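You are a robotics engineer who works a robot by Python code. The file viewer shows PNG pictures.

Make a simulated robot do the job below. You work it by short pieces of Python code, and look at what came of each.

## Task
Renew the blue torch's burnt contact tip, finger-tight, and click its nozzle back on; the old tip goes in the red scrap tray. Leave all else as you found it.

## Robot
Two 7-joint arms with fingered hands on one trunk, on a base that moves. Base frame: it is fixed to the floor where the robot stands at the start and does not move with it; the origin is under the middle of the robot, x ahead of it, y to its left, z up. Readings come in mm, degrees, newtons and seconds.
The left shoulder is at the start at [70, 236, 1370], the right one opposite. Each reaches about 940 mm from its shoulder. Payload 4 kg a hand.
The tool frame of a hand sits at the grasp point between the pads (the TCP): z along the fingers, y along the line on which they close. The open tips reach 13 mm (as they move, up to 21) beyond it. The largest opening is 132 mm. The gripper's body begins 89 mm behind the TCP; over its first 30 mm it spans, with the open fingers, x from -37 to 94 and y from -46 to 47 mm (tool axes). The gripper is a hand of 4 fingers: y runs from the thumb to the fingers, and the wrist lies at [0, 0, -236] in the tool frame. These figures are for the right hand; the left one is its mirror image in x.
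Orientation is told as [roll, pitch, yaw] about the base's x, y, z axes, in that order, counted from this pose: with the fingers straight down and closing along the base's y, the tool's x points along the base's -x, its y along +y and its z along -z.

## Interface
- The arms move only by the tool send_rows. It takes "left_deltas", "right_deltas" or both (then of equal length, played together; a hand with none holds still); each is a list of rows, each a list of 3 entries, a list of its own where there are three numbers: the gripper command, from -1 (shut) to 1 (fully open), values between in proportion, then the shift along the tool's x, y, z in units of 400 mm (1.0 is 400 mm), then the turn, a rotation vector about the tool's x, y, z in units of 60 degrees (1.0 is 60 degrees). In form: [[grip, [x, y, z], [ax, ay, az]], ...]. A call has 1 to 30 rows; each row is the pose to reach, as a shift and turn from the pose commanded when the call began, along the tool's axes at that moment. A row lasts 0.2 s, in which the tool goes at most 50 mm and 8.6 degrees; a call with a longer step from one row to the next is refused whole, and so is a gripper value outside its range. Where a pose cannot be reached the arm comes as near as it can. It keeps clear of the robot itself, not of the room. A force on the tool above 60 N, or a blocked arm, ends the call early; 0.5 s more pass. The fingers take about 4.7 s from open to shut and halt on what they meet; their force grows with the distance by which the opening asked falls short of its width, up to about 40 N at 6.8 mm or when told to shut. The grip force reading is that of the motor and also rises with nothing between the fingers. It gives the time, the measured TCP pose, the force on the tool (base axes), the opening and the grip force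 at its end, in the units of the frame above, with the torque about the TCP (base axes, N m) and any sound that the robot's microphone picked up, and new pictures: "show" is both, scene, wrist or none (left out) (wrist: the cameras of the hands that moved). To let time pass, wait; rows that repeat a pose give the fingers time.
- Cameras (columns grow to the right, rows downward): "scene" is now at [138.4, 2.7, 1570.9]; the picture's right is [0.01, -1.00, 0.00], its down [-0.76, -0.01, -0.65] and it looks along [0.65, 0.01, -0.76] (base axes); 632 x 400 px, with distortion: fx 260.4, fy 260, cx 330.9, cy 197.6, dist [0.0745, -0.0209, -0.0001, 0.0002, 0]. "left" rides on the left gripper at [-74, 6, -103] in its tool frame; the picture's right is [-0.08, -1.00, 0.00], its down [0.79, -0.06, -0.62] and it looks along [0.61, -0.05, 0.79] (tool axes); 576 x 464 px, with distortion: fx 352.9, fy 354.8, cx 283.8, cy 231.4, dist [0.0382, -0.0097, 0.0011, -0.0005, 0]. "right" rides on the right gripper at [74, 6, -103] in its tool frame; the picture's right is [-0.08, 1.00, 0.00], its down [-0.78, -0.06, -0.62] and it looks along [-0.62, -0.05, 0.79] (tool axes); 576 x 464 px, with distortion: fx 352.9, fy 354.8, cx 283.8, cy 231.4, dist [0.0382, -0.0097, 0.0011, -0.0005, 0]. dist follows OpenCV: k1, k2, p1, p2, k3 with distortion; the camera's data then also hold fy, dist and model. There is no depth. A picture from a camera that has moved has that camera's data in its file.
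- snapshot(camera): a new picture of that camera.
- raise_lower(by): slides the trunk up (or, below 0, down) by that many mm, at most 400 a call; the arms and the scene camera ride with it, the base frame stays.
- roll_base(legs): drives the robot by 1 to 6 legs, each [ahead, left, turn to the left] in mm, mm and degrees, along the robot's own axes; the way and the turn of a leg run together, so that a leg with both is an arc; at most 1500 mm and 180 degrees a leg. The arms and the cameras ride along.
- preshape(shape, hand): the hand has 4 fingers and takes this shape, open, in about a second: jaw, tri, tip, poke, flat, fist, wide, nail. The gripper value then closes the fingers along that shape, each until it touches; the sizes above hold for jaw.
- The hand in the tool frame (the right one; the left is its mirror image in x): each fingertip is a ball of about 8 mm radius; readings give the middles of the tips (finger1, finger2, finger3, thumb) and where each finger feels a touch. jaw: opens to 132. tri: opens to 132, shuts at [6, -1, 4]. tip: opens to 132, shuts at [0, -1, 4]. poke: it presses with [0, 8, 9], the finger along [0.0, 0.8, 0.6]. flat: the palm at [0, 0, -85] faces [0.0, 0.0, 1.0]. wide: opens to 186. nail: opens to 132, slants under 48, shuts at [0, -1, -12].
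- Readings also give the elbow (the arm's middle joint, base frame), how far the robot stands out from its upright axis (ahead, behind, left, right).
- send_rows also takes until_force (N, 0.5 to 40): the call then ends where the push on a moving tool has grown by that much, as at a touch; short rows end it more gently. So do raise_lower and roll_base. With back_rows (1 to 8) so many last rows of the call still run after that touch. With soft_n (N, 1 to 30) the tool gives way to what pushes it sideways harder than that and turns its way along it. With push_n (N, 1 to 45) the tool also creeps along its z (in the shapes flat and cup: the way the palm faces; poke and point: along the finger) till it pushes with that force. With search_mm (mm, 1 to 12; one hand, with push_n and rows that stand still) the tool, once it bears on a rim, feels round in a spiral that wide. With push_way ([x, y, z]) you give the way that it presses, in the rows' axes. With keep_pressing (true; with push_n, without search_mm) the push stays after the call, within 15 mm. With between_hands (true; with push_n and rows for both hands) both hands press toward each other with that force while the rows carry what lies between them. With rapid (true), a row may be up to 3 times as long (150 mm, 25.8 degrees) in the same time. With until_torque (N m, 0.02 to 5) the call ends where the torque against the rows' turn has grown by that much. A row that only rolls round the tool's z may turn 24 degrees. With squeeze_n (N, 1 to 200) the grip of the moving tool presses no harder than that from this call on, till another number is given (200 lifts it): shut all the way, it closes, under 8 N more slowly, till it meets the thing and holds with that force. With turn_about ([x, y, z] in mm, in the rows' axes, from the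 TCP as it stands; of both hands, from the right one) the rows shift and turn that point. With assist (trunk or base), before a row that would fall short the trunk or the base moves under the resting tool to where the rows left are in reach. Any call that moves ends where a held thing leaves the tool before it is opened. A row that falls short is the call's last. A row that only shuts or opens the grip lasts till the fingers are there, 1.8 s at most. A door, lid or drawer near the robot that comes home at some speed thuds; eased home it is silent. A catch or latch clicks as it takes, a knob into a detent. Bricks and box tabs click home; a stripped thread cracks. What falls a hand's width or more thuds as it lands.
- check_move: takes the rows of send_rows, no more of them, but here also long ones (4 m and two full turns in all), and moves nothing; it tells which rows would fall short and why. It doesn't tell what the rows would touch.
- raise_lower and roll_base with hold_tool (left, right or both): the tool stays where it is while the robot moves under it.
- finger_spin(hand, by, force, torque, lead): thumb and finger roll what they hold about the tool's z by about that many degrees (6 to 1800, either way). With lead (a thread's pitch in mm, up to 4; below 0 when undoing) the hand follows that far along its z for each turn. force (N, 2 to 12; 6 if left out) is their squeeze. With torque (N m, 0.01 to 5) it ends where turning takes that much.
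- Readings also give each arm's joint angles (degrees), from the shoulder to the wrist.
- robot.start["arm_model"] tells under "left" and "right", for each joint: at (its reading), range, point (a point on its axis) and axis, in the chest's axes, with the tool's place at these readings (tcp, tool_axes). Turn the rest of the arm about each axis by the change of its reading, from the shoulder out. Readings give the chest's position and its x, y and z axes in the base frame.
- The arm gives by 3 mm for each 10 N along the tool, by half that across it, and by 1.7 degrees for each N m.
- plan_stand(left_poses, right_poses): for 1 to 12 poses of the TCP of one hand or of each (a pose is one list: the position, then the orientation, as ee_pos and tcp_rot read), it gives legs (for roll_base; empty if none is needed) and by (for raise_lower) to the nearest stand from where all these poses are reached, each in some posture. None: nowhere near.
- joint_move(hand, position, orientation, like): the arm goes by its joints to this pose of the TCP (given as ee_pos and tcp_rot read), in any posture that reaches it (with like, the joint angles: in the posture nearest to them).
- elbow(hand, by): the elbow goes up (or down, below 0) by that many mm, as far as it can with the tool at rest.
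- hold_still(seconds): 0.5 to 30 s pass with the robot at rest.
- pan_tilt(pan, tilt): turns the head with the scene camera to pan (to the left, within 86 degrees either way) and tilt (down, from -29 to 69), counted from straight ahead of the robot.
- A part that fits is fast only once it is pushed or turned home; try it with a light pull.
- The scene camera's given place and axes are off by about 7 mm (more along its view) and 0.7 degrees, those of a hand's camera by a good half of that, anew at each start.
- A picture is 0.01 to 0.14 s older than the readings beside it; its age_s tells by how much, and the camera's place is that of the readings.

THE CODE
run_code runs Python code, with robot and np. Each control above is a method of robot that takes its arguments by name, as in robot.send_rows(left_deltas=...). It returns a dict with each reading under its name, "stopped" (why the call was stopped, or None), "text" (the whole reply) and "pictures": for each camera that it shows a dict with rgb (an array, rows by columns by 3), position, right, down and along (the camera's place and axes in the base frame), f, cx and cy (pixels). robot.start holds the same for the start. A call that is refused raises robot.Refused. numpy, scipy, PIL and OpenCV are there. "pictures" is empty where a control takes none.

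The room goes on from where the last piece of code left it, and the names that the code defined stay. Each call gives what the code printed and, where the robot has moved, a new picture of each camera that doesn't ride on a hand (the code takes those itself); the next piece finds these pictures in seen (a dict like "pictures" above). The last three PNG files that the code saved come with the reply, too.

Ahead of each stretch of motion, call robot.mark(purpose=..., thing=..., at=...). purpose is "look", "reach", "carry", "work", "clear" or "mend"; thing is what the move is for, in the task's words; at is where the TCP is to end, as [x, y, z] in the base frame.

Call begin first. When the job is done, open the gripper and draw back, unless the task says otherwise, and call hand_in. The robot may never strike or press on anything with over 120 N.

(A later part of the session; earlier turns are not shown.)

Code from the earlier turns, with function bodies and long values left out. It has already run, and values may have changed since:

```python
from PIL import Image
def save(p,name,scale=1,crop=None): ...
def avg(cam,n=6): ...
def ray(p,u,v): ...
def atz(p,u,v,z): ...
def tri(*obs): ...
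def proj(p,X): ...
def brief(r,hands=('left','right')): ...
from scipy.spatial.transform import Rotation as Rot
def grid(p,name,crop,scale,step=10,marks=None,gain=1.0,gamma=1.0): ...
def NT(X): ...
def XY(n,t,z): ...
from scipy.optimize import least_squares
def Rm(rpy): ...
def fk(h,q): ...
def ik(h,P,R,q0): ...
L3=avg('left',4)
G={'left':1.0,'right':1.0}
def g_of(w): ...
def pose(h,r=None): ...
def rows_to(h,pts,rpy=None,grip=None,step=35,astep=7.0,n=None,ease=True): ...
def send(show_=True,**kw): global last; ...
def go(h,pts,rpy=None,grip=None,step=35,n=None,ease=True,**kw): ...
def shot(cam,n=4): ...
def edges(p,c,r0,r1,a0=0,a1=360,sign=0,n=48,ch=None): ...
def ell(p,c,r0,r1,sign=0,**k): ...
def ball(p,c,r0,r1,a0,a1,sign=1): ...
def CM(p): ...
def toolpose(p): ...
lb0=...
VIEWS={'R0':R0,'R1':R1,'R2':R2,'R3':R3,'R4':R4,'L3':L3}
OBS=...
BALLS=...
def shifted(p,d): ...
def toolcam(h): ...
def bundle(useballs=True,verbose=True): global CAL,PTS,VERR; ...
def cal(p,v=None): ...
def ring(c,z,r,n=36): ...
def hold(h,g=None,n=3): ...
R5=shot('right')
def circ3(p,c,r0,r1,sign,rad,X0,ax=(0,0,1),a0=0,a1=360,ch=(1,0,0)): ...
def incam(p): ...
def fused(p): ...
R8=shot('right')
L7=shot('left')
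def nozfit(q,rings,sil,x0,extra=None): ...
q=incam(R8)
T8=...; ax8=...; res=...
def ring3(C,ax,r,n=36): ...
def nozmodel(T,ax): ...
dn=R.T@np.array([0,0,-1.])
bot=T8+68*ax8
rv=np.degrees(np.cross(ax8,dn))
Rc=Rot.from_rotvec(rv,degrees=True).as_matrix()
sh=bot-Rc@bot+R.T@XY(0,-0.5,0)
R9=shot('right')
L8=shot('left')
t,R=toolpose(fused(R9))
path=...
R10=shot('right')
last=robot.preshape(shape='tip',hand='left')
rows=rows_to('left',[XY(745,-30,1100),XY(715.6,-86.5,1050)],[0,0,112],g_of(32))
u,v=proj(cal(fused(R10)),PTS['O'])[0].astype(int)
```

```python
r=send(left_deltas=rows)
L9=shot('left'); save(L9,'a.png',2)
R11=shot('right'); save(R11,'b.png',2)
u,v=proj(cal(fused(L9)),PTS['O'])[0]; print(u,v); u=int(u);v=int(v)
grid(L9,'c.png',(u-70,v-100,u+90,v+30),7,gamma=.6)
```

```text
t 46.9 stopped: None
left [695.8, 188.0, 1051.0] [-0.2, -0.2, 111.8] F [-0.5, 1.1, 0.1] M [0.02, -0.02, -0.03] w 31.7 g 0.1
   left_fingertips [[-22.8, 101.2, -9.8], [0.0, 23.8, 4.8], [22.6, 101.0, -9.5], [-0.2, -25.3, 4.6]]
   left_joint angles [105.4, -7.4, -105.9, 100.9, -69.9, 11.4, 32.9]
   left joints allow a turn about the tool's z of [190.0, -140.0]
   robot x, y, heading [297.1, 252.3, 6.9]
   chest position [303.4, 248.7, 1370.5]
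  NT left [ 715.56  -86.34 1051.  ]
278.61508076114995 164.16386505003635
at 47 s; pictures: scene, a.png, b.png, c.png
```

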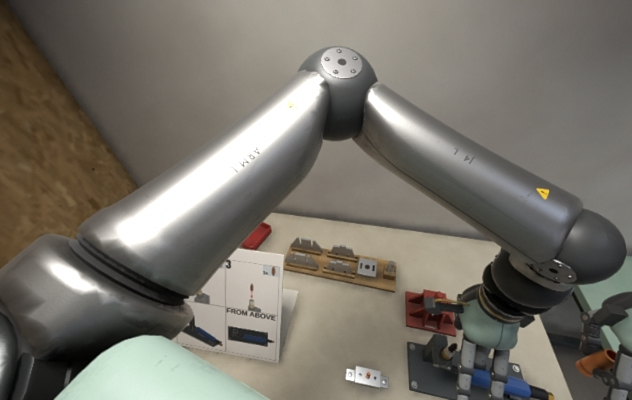

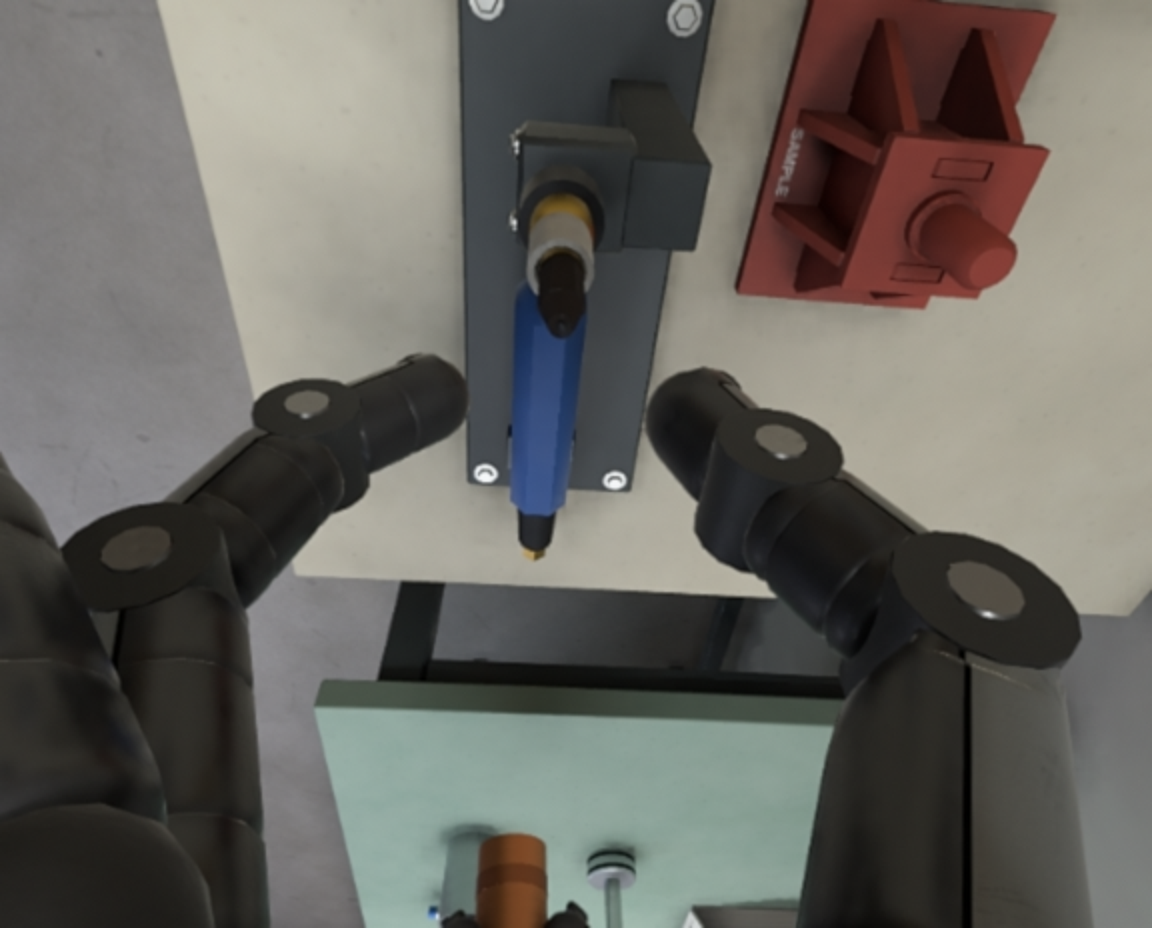

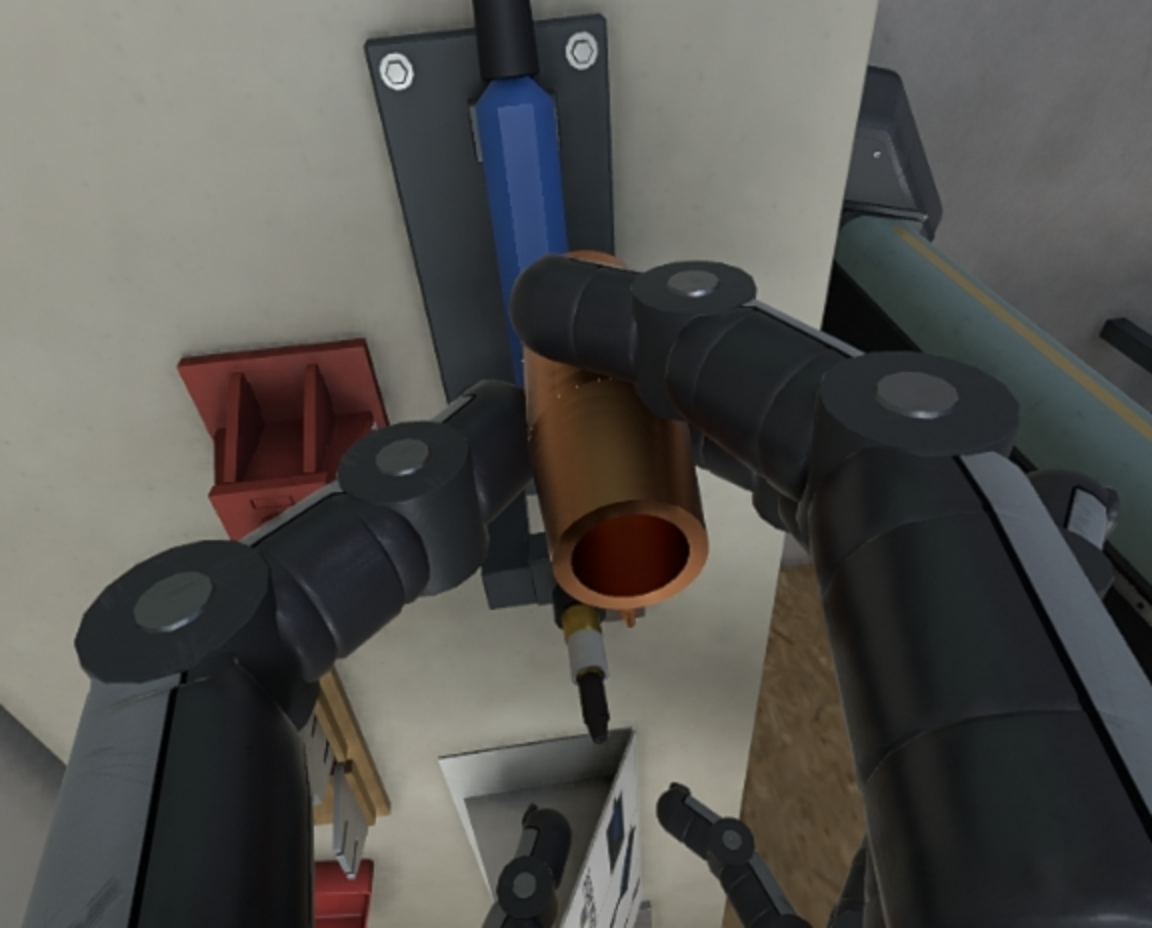

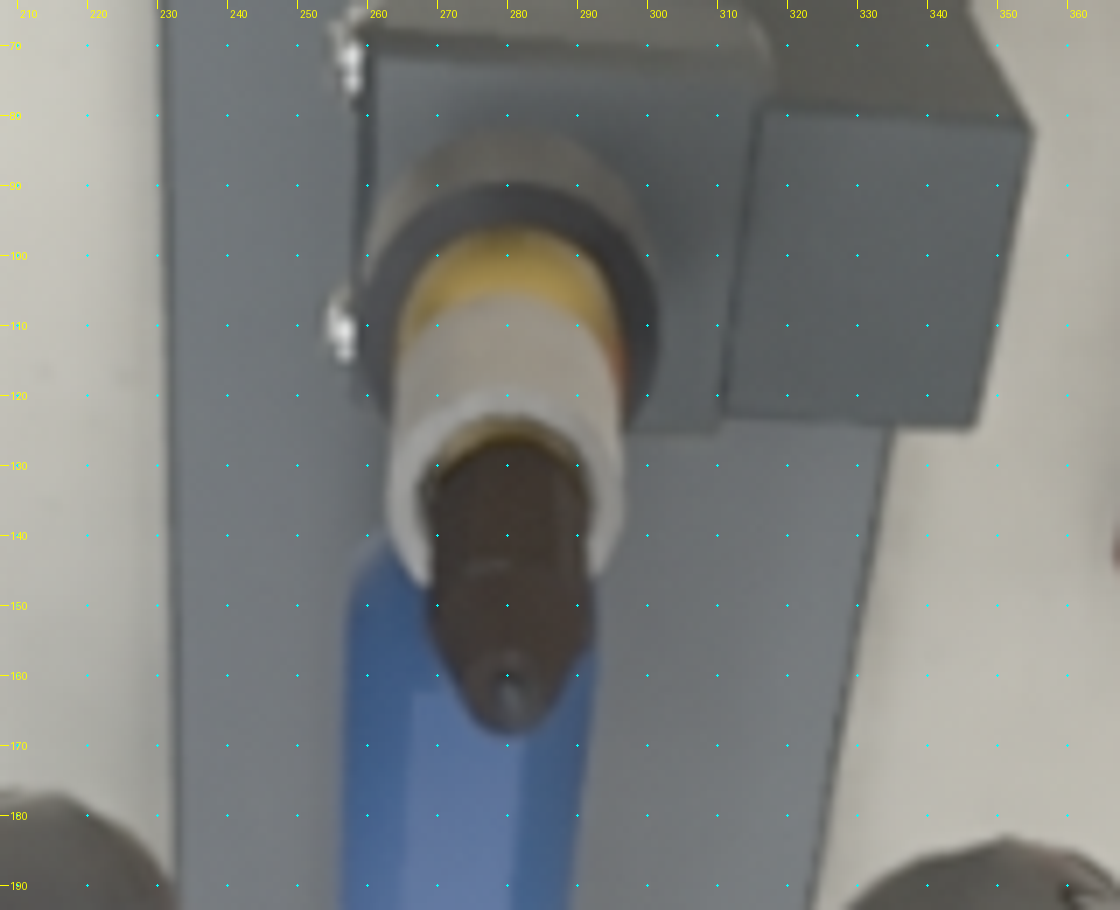

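```python
b1=ball(L9,(210,199),16,30,290,440,sign=1); b2=ball(L9,(348,208),18,32,130,270,sign=1)
b3=ball(R11,(338,404),6,14,110,250,sign=1); b4=ball(R11,(275,414),6,15,290,390,sign=1)
for b in (b1,b2,b3,b4): print(b[:3])
print(proj(cal(fused(L9)),[L9['tcp']+L9['R']@np.array(L9['tips'][i]) for i in(1,3)]),proj(cal(fused(R11)),[L9['tcp']+L9['R']@np.array(L9['tips'][i]) for i in(1,3)]))
print(ell(L9,(242.5,236.5),3,9,-1),ell(L9,(307,240),3,9,-1),ell(L9,(342,8.5),5,12,-1),ell(R11,(198,35.5),5,12,-1),ell(R11,(290.5,25),5,12,-1))
grid(R11,'a.png',(230,270,390,450),6,marks=np.vstack([b3[3],b4[3]]),gamma=.7)
grid(L9,'b.png',(170,160,390,260),6,marks=np.vstack([b1[3],b2[3]]),gamma=.7)
```

```text
(array([210.96, 199.14]), np.float64(0.061876333852255876), np.float64(0.3460241340460506))
(array([348.48, 210.28]), np.float64(0.07189228017383094), np.float64(0.27059746892347625))
(array([337.99, 405.29]), np.float64(0.025568556911761266), np.float64(0.0868887244734025))
(array([273.04, 417.87]), np.float64(0.030368149981534812), np.float64(0.050733228563913726))
[[212.   205.31]
 [348.67 213.37]] [[337.88 407.56]
 [272.28 418.64]]
(array([242.37, 236.18]), array([ 9.1, 11.9])) (array([306.94, 239.68]), array([ 8.7, 11.7])) (array([341.84,   8.24]), array([17.2, 19.4])) (array([197.8 ,  35.27]), array([16. , 18.8])) (array([290.4 ,  24.86]), array([15.7, 18.6]))
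at 47 s; pictures: a.png, b.png
```

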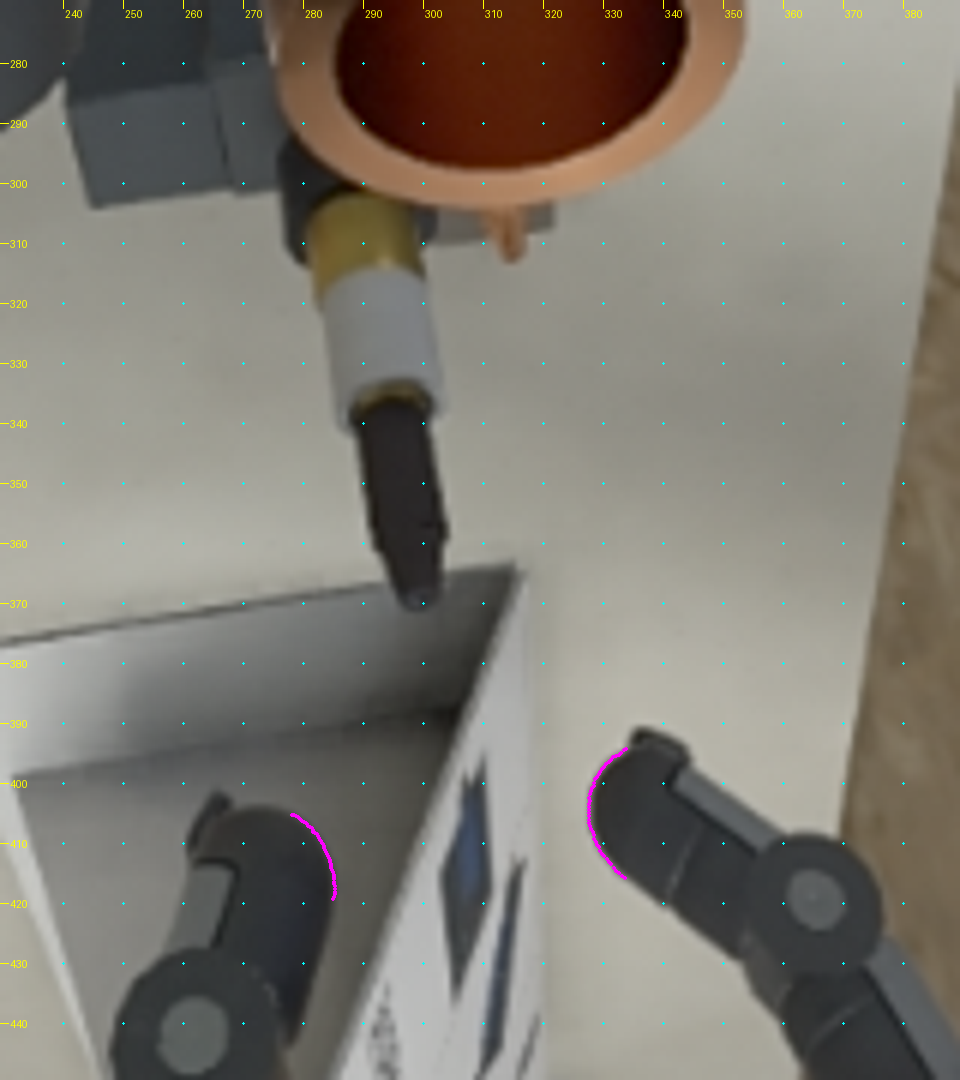

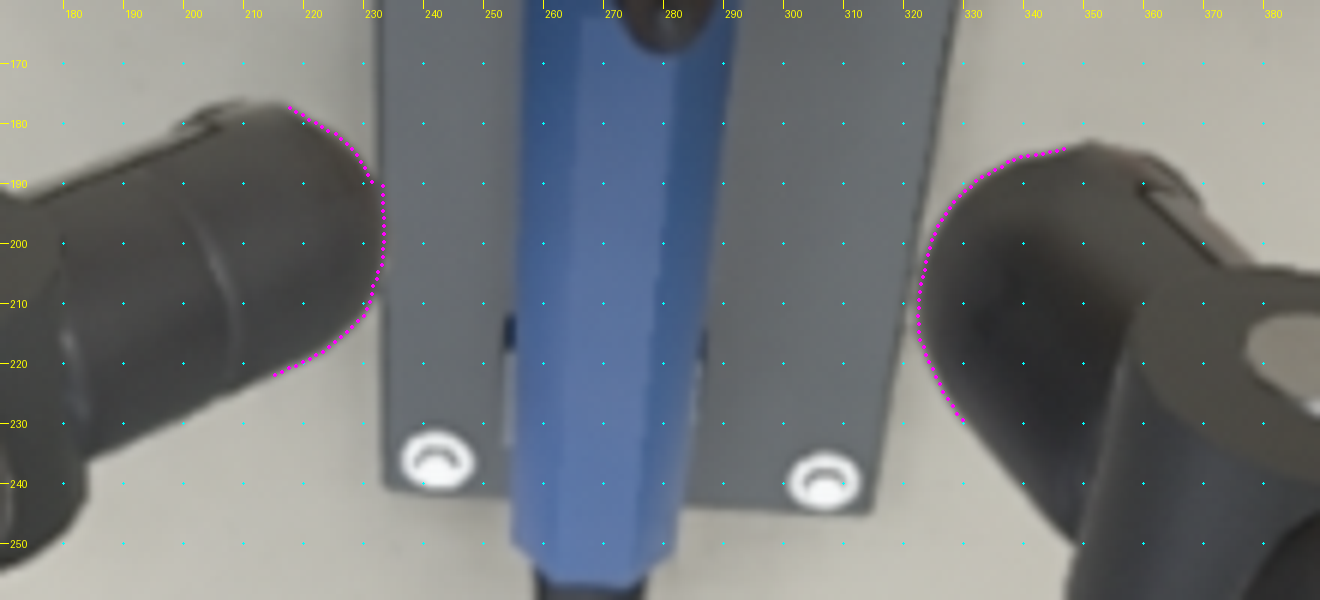

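```python
VIEWS.update(L9=fused(L9),R11=fused(R11))
OBS['L9']=dict(A=(242.37,236.18),D=(306.94,239.68),C=(341.84,8.24),O=(280.2,162.8),P1=(355.3,82),P2=(347,124.8),DF=(279.7,134.7),LF=tuple(b1[0]),LT=tuple(b2[0]))
OBS['R11']=dict(A=(290.4,24.86),D=(197.8,35.27),O=(298.8,368.6),P1=(244.5,304.3),P2=(240.6,285.5),DF=(294.3,338),LF=tuple(b3[0]),LT=tuple(b4[0]),T=(314.6,312))
BALLS=[b for b in BALLS if b[0]=='right']+[('left',L3['tips'][0],lb0),('left',L9['tips'][1],b1[0]),('left',L9['tips'][3],b2[0])]
bundle()
t,R=toolpose(shifted(VIEWS['L9'],VERR['L9']))
print('tool',NT(t))
for k in('O','DF','LF','LT'): print(k,R.T@(PTS[k]-t))
```

```text
chi2 96.29371079539082 dof 103
right [ 0.43 -1.65  6.83 -0.33 -0.37 -0.2 ] +- [0.33 0.33 0.48 0.08 0.09 0.1 ]
left [ 1.5   0.68  3.61 -0.24  0.28  0.19] +- [0.46 0.44 0.59 0.12 0.12 0.12]
A [ 682.75 -294.2   808.22] +- [0.61 0.55 1.05]
B [682.6  -48.32 808.48] +- [0.42 0.42 1.14]
C [763.65 -48.25 808.49] +- [0.48 0.48 1.21]
D [ 763.91 -294.07  807.86] +- [0.66 0.61 1.26]
DF [715.52 -85.49 982.72] +- [0.34 0.37 0.64]
H1 [675.78  45.82 819.35] +- [0.48 0.51 1.09]
H2 [675.83  81.88 819.23] +- [0.53 0.58 1.18]
K [ 545.62 -403.96  797.88] +- [1.85 1.36 3.19]
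LF [ 690.93  -85.34 1044.18] +- [0.33 0.4  0.55]
LT [ 740.5   -85.44 1045.92] +- [0.39 0.39 0.55]
N [ 715.7   -86.69 1017.99] +- [0.3  0.31 0.54]
O [ 715.74  -86.05 1011.55] +- [0.3  0.31 0.54]
P1 [760.4  -72.89 926.63] +- [0.34 0.36 0.69]
P2 [760.3  -99.15 926.49] +- [0.34 0.35 0.7 ]
T [675.95  64.11 846.7 ] +- [0.47 0.51 0.96]
tool [ 714.87  -85.48 1050.28]
O [ 0.7  -0.82 38.72]
DF [ 0.25 -0.57 67.55]
LF [ 0.01 23.95  6.07]
LT [ -0.17 -25.62   4.38]
at 47 s; pictures: none, as the robot has not moved
```

```python
def rel(h,d,grip=None,fr=(.15,.4,.68,.9,1),rv=(0,0,0)):
    return [[G[h] if grip is None else grip,(np.array(d,float)*k/400).tolist(),(np.array(rv,float)*k/60).tolist()] for k in fr]
robot.mark(purpose='reach',thing='burnt contact tip',at=XY(715.6,-86,1001).tolist())
r=send(left_deltas=rel('left',(0.4,-0.5,49.3),g_of(18)))
def look2(tag=''):
    l=shot('left'); rr=shot('right')
    grid(l,'a.png',(200,110,370,270),6,gamma=.6); grid(rr,'b.png',(255,300,340,400),10,gamma=.6)
    return l,rr
L10,R12=look2(); print(NT(toolpose(fused(L10))[0]))
```

```text
t 48.4 stopped: None
left [695.9, 188.2, 999.1] [-0.1, -0.2, 111.7] F [0.9, 0.0, 0.1] M [-0.02, 0.0, 0.03] w 18.0 g 0.1
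   left_fingertips [[-23.5, 102.4, -12.2], [-0.7, 16.9, 5.0], [23.5, 98.9, -8.8], [0.2, -18.9, 2.5]]
   left_joint angles [100.2, -8.9, -110.4, 98.3, -67.1, 6.7, 31.5]
   left joints allow a turn about the tool's z of [160.0, -140.0]
   robot x, y, heading [297.1, 252.3, 6.9]
   chest position [303.7, 248.7, 1370.5]
  NT left [715.73 -86.19 999.1 ]
[715.61 -85.46 999.13]
at 48 s; pictures: scene, a.png, b.png
```

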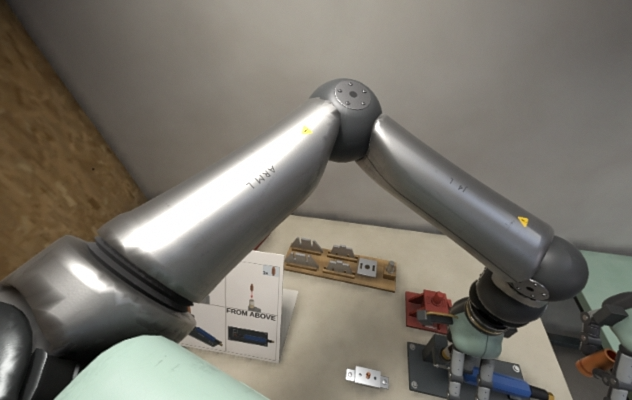

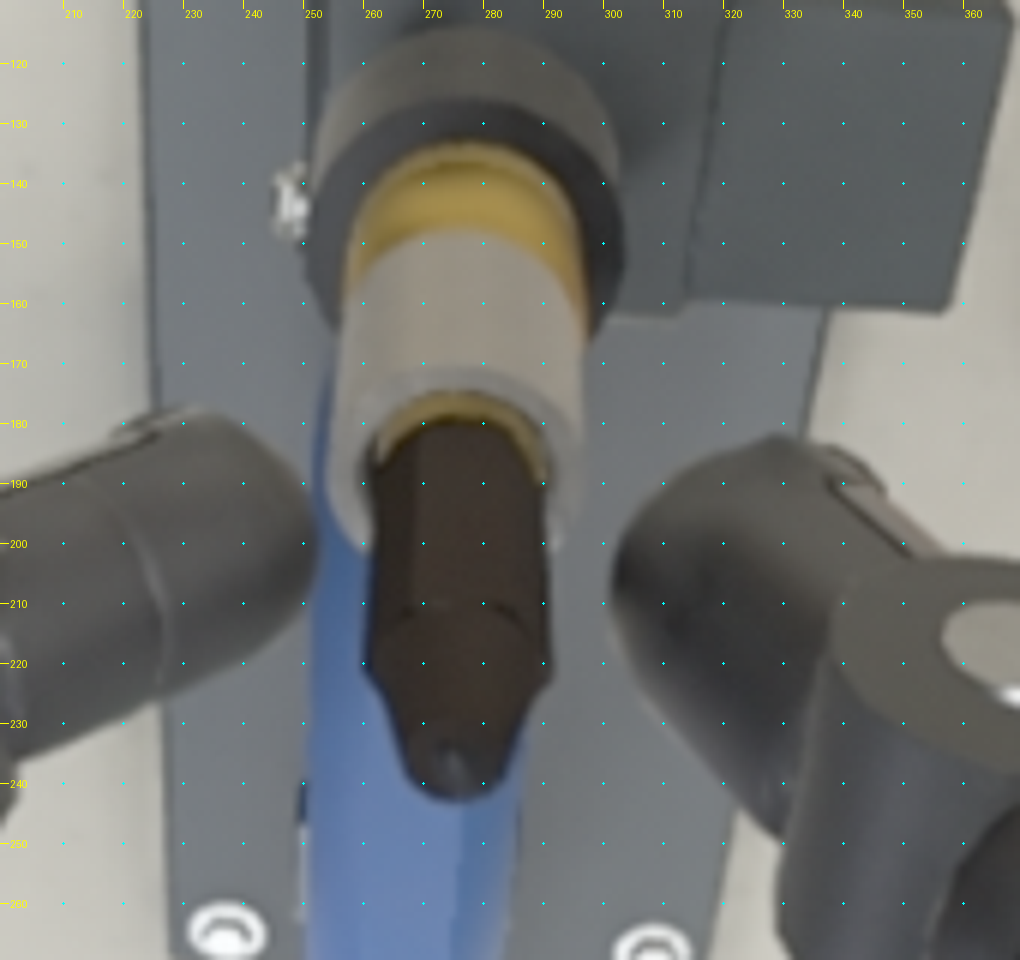

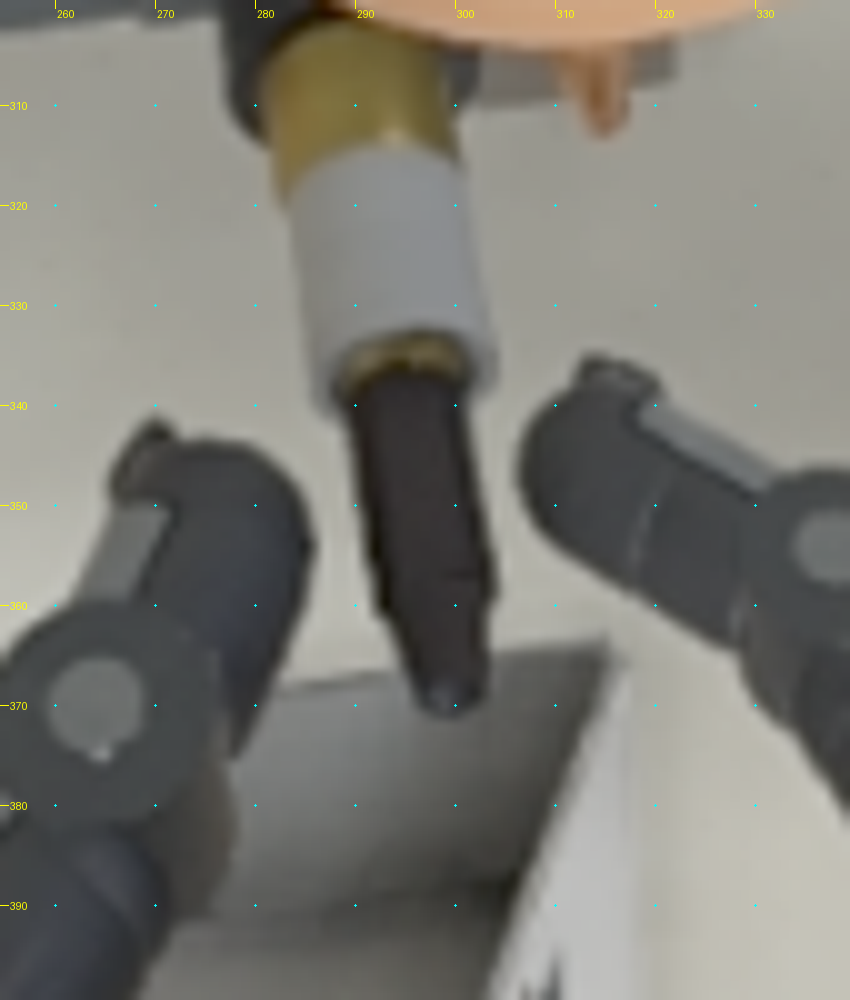

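```python
def pair(l,rr,pl,pr):
    return tri((cal(fused(l)),*pl),(cal(fused(rr)),*pr))
t,R=toolpose(fused(L10))
for k,pl,pr in(('O',(275.2,236.5),(298.7,368.6)),('DF',(275.2,187.8),(294.6,338)),('LF',ball(L10,(230,200),16,28,290,440)[0],ball(R12,(316,347),6,14,110,240)[0]),('LT',ball(L10,(327,209),18,32,130,270)[0],ball(R12,(275,355),6,15,280,390)[0])):
    X,e=pair(L10,R12,pl,pr); print(k,R.T@(X-t),e)
robot.mark(purpose='work',thing='burnt contact tip',at=XY(715.6,-86,1006).tolist())
last=robot.finger_spin(hand='left',by=-720,lead=-1.0,force=8); brief(last,['left'])
L11,R13=look2()
```

```text
O [  0.3    0.02 -12.47] [0.7, 0.7]
DF [-0.23  0.58 16.43] [0.5, 0.5]
LF [-0.6  16.35  5.3 ] [0.2, 0.2]
LT [ -0.61 -17.86   3.67] [0.5, 0.5]
t 99.0 stopped: it turns too hard, or the strokes slip, at about 0.07 N m
left [698.4, 199.6, 1000.6] [-0.6, -0.9, 109.1] F [0.2, 0.3, 0.7] M [0.03, -0.02, -0.03] w 13.0 g 0.0
   left_mean force [-1.03, 1.38, -0.27]
   left_fingertips [[-22.7, 101.4, -10.6], [0.0, 15.6, 5.9], [23.8, 100.2, -9.9], [0.1, -16.2, 4.6]]
   left_joint angles [97.9, -7.2, -108.7, 98.2, -70.4, 4.7, 27.0]
   robot x, y, heading [297.1, 252.3, 6.9]
   chest position [302.4, 249.8, 1374.8]
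   fingers rolled -282.0
   strokes 8
at 99 s; pictures: scene, a.png, b.png
```

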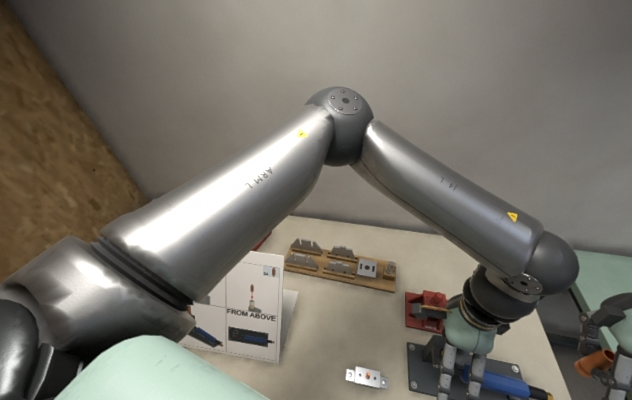

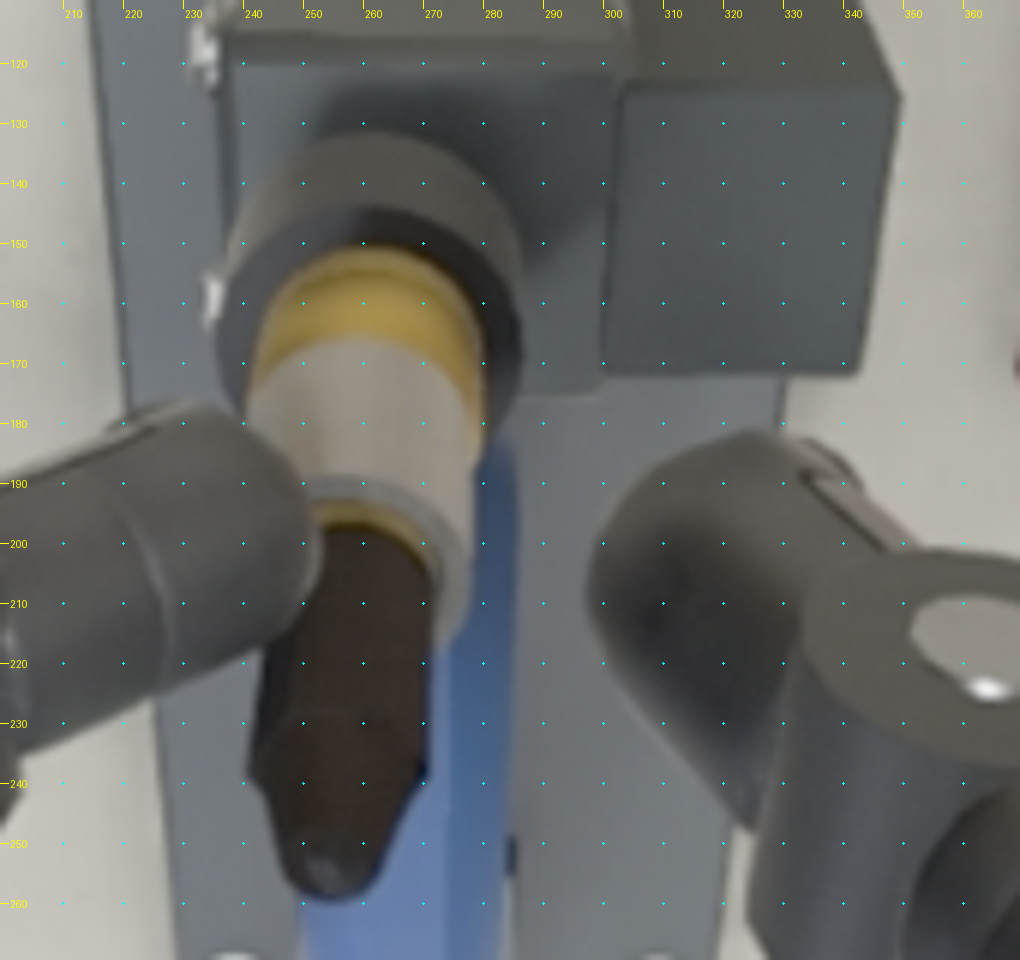

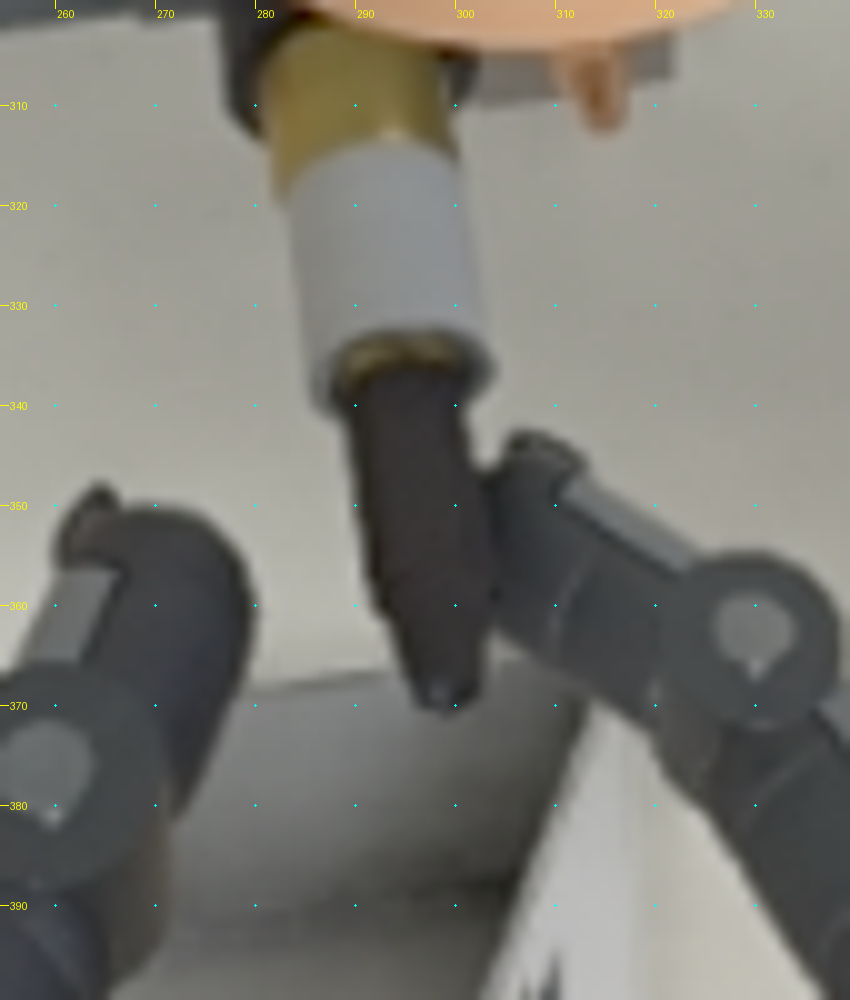

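```python
print(last['text'])
L11=shot('left',12)
def stretch(p,crop,lo,hi,s=10):
    a=np.asarray(p['rgb'],float)[crop[1]:crop[3],crop[0]:crop[2]]; a=np.clip((a-lo)/(hi-lo),0,1)*255
    return Image.fromarray(a.astype('uint8')).resize(((crop[2]-crop[0])*s,(crop[3]-crop[1])*s),Image.BICUBIC)
def side(ims,name):
    W=sum(i.width for i in ims); H=max(i.height for i in ims); o=Image.new('RGB',(W,H)); x=0
    for i in ims: o.paste(i,(x,0)); x+=i.width
    o.save(name)
side([stretch(L10,(250,168,302,248),0,45),stretch(L11,(230,185,282,265),0,45)],'a.png')
save(L11,'b.png',2)
```

```text
time: 99.0
left_ee_pos: [698.4, 199.6, 1000.6]
left_tcp_rot: [-0.6, -0.9, 109.1]
left_contact_force: [0.2, 0.3, 0.7]
left_mean force: [-1.03, 1.38, -0.27]
left_moment: [0.03, -0.02, -0.03]
left_gripper_width: 13.0
left_grasp_force: 0.0
left_shape: tip
left_fingertips: [[-22.7, 101.4, -10.6], [0.0, 15.6, 5.9], [23.8, 100.2, -9.9], [0.1, -16.2, 4.6]]
left_joint angles: [97.9, -7.2, -108.7, 98.2, -70.4, 4.7, 27.0]
left_elbow: [680.7, 461.7, 1409.7]
right_ee_pos: [774.2, 5.2, 1067.0]
right_tcp_rot: [6.9, -1.8, 111.8]
right_contact_force: [-0.3, -0.1, -1.5]
right_mean force: [-0.06, 0.02, -1.17]
right_moment: [0.02, 0.02, 0.0]
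right_gripper_width: 12.9
right_grasp_force: 16.4
right_shape: tri
right_fingertips: [[23.0, 0.4, 2.6], [0.0, 20.3, 4.4], [-22.9, 85.7, -0.6], [0.0, -13.2, 1.7]]
right_touch: [[17.7, 6.2, -1.6], [2.0, 16.7, 5.7], -, [0.6, -5.7, 2.5]]
right_joint angles: [119.7, 51.2, -129.0, 115.8, -72.5, 15.9, -45.6]
right_elbow: [641.3, -200.1, 1476.2]
trunk travel left (down, up): [-855.0, 85.0]
robot x, y, heading: [297.1, 252.3, 6.9]
stands out: [529.0, 288.0, 297.0, 576.0]
chest position: [302.4, 249.8, 1374.8]
chest axes: [[0.9925, 0.1221, -0.0036], [-0.1221, 0.9925, 0.0018], [0.0038, -0.0014, 1.0]]
head pan, tilt: [25.0, 45.1]
fingers rolled: -282.0
strokes: 8
stopped: it turns too hard, or the strokes slip, at about 0.07 N m
at 99 s; pictures: a.png, b.png
```

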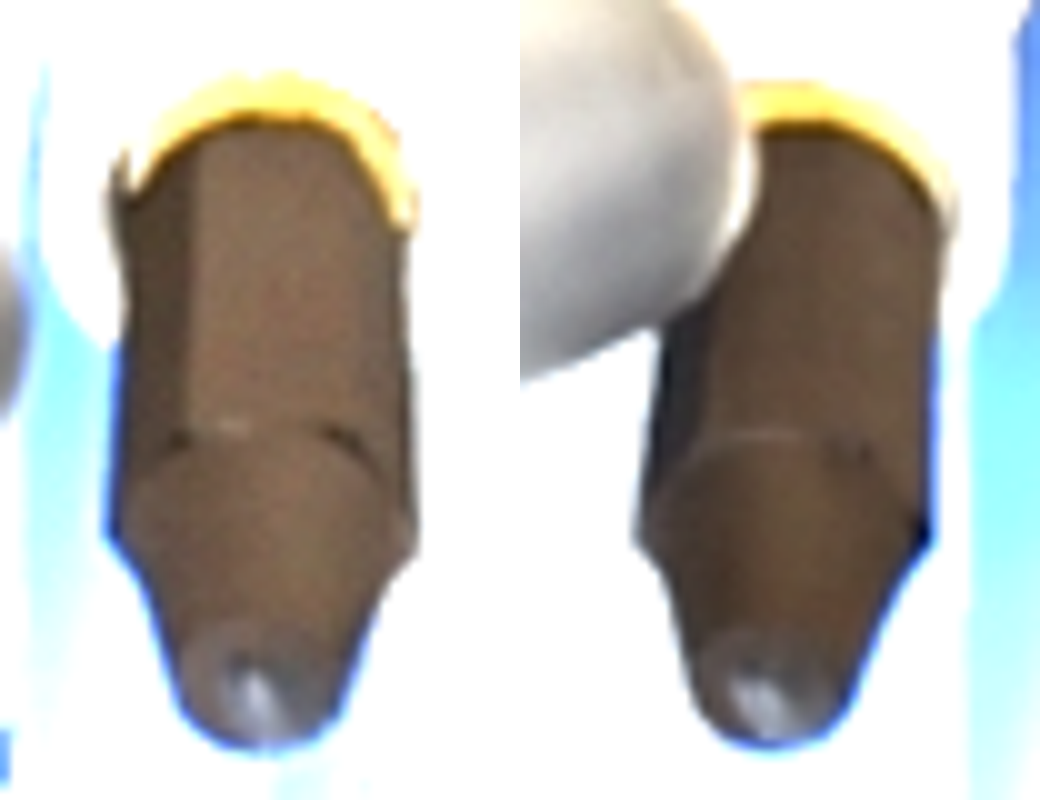

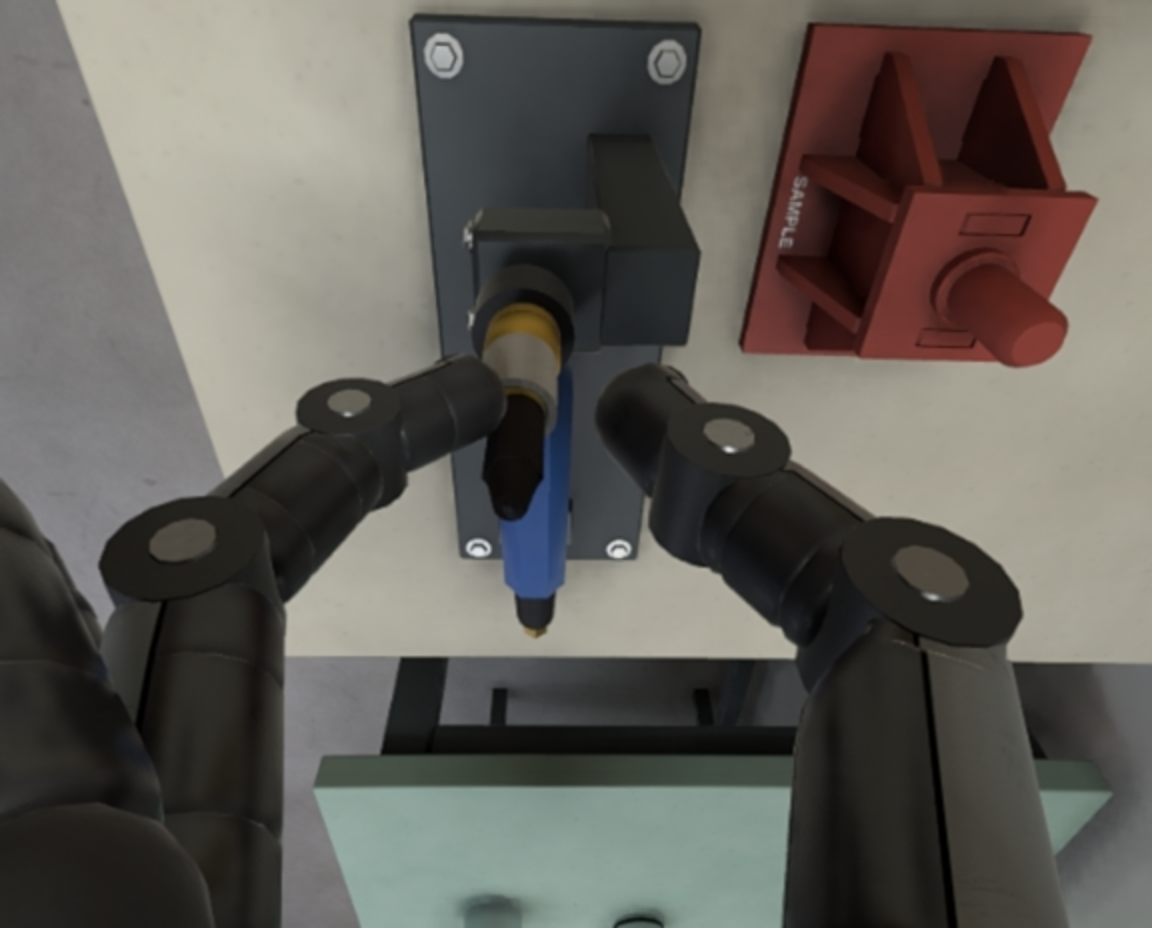

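```python
AX=XY(715.6,-86.0,0)
def axis_in_tool(l,rr,pl,pr):
    t,R=toolpose(fused(l)); X,e=pair(l,rr,pl,pr); return R.T@(X-t),e
print(axis_in_tool(L11,R13,(254.5,253.3),(298.7,368.4)))
t,R=toolpose(fused(L11)); print(NT(t),R.T@(AX+[0,0,1011.5]-t))
tgt=XY(715.5,-86.0,1000); d=R.T@(tgt-t); print(d)
rv=Rot.from_matrix(R.T@Rm([0,0,25])).as_rotvec(degrees=True); print(rv)
g=g_of(20)
rows=[[g,[0,d[1]*.6/400,0],[0,0,0]],[g,[d[0]*.4/400,d[1]/400,d[2]*.5/400],[0,0,0]]]
for k in np.linspace(0,1,12)[1:]: rows.append([g,(d/400).tolist(),(rv*k/60).tolist()])
robot.mark(purpose='mend',thing='burnt contact tip',at=tgt.tolist())
r=send(left_deltas=rows)
L12,R14=look2(); print(NT(toolpose(fused(L12))[0]))
```

```text
(array([10.13,  6.19, -9.97]), [1.0, 1.0])
[ 723.02  -76.45 1000.95] [  9.77   6.79 -10.77]
[9.95 7.01 0.73]
[ 0.16  1.13 83.95]
t 101.9 stopped: None
left [697.6, 187.8, 999.2] [-0.1, 0.2, 25.0] F [0.6, -0.8, 0.3] M [-0.01, 0.0, 0.01] w 17.5 g 0.0
   left_fingertips [[-22.7, 101.4, -10.6], [-0.4, 17.6, 6.4], [23.8, 100.2, -9.9], [0.5, -18.7, 3.7]]
   left_joint angles [106.6, -11.6, -117.6, 99.4, -56.8, 11.2, -51.7]
   left joints allow a turn about the tool's z of [100.0, -230.0]
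   robot x, y, heading [297.1, 252.3, 6.9]
   chest position [302.2, 249.6, 1375.1]
  NT left [717.15 -87.2  999.2 ]
[717.2  -86.79 999.09]
at 102 s; pictures: scene, a.png, b.png
```

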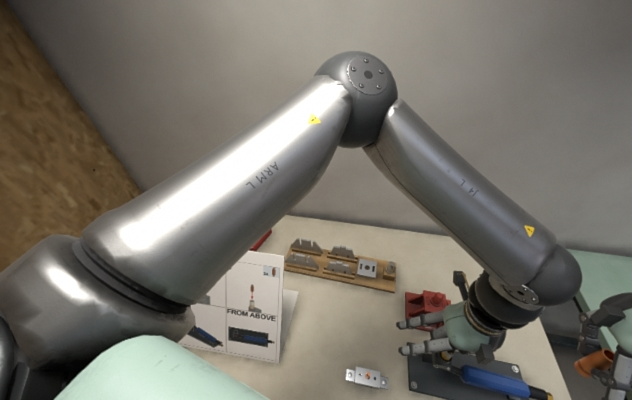

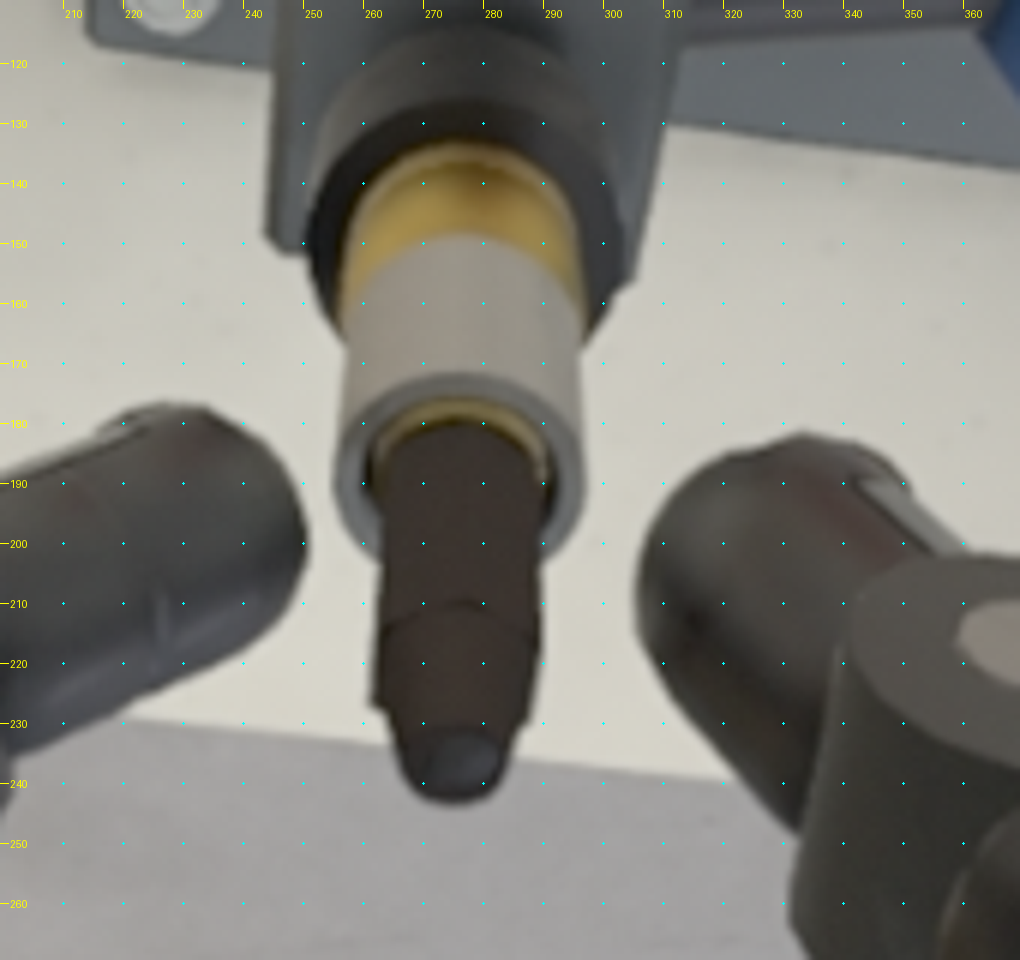

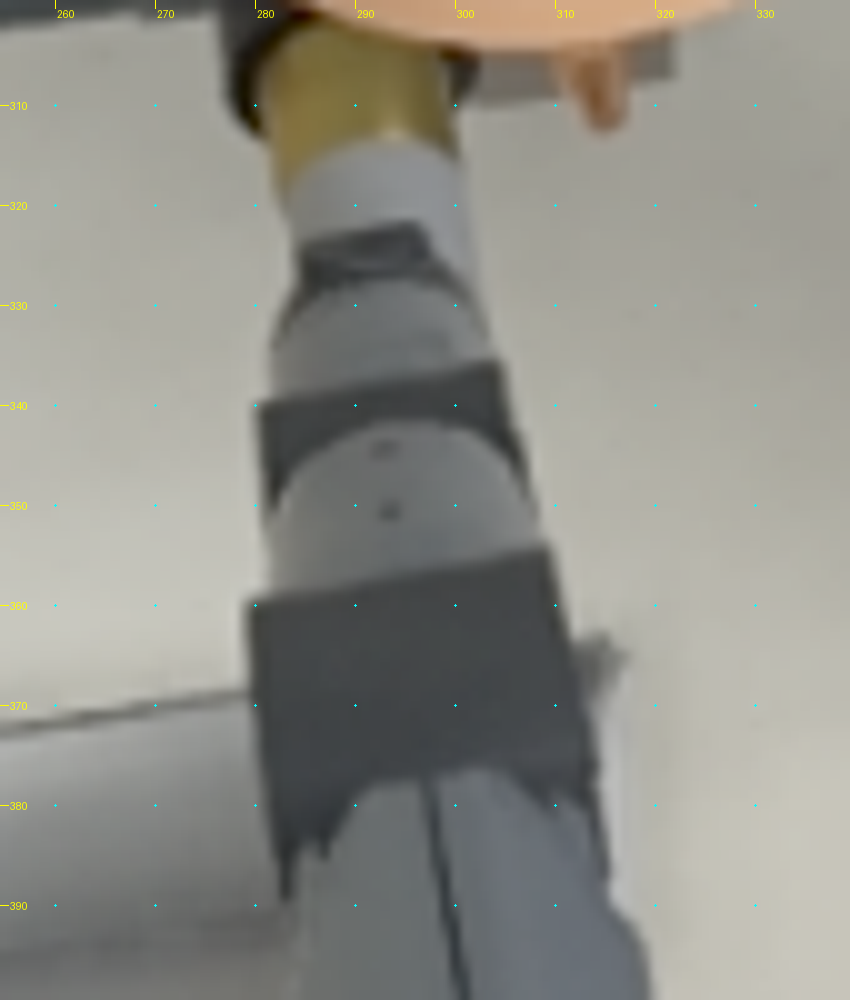

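```python
robot.mark(purpose='work',thing='burnt contact tip',at=XY(715.6,-86,1000).tolist())
r=send(left_deltas=hold('left',-1,3),squeeze_n=26)
La=shot('left')
r=send(left_deltas=[[-1,[0,0,0],[0,0,-a/60]] for a in (3,6,10,14,18,22,26,30)]+[[-1,[0,0,0],[0,0,-.5]]]*2,until_torque=0.6)
Lb=shot('left')
def view(p,crop=(215,150,340,260),s=5,gamma=.55):
    a=255*(np.asarray(p['rgb'],float)[crop[1]:crop[3],crop[0]:crop[2]]/255)**gamma
    return Image.fromarray(a.astype('uint8')).resize(((crop[2]-crop[0])*s,(crop[3]-crop[1])*s),Image.BICUBIC)
side([view(La),view(Lb)],'a.png')
side([stretch(p,(250,168,302,248),0,55,9) for p in (L12,La,Lb)],'b.png')
```

```text
t 104.5 stopped: None
left [697.1, 188.1, 998.8] [-0.1, 0.1, 25.3] F [1.2, -0.3, 0.5] M [0.08, 0.07, 0.0] w 3.9 g 25.9
   left_mean force [0.03, -0.33, 0.09]
   left_fingertips [[-22.8, 86.9, 0.3], [0.3, 10.5, 4.8], [23.5, 80.0, 3.1], [-0.2, -11.2, 3.6]]
   left_touch [None, [-0.4, 5.3, 5.5], None, [0.4, -5.4, 3.3]]
   left_joint angles [106.6, -11.6, -117.5, 99.5, -56.9, 11.1, -51.4]
   left joints allow a turn about the tool's z of [100.0, -230.0]
   robot x, y, heading [297.1, 252.3, 6.9]
   chest position [302.8, 249.5, 1375.0]
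  NT left [716.8  -86.73 998.8 ]
t 106.5 stopped: None
left [696.6, 188.2, 999.0] [0.1, 0.1, 54.9] F [-1.2, -2.3, -3.4] M [0.05, 0.02, -0.03] w 3.9 g 26.1
   left_mean force [-0.54, -2.01, -3.52]
   left_fingertips [[-22.7, 86.5, 0.4], [0.3, 10.5, 4.8], [23.5, 80.0, 3.1], [-0.2, -11.2, 3.6]]
   left_touch [None, [-0.3, 5.7, 4.9], None, [-0.4, -4.3, 2.8]]
   left_joint angles [103.2, -10.0, -114.2, 98.9, -61.8, 8.8, -23.8]
   left joints allow a turn about the tool's z of [130.0, -200.0]
   robot x, y, heading [297.1, 252.2, 6.9]
   chest position [302.8, 249.4, 1375.1]
  NT left [716.38 -86.45 999.  ]
at 107 s; pictures: scene, a.png, b.png
```

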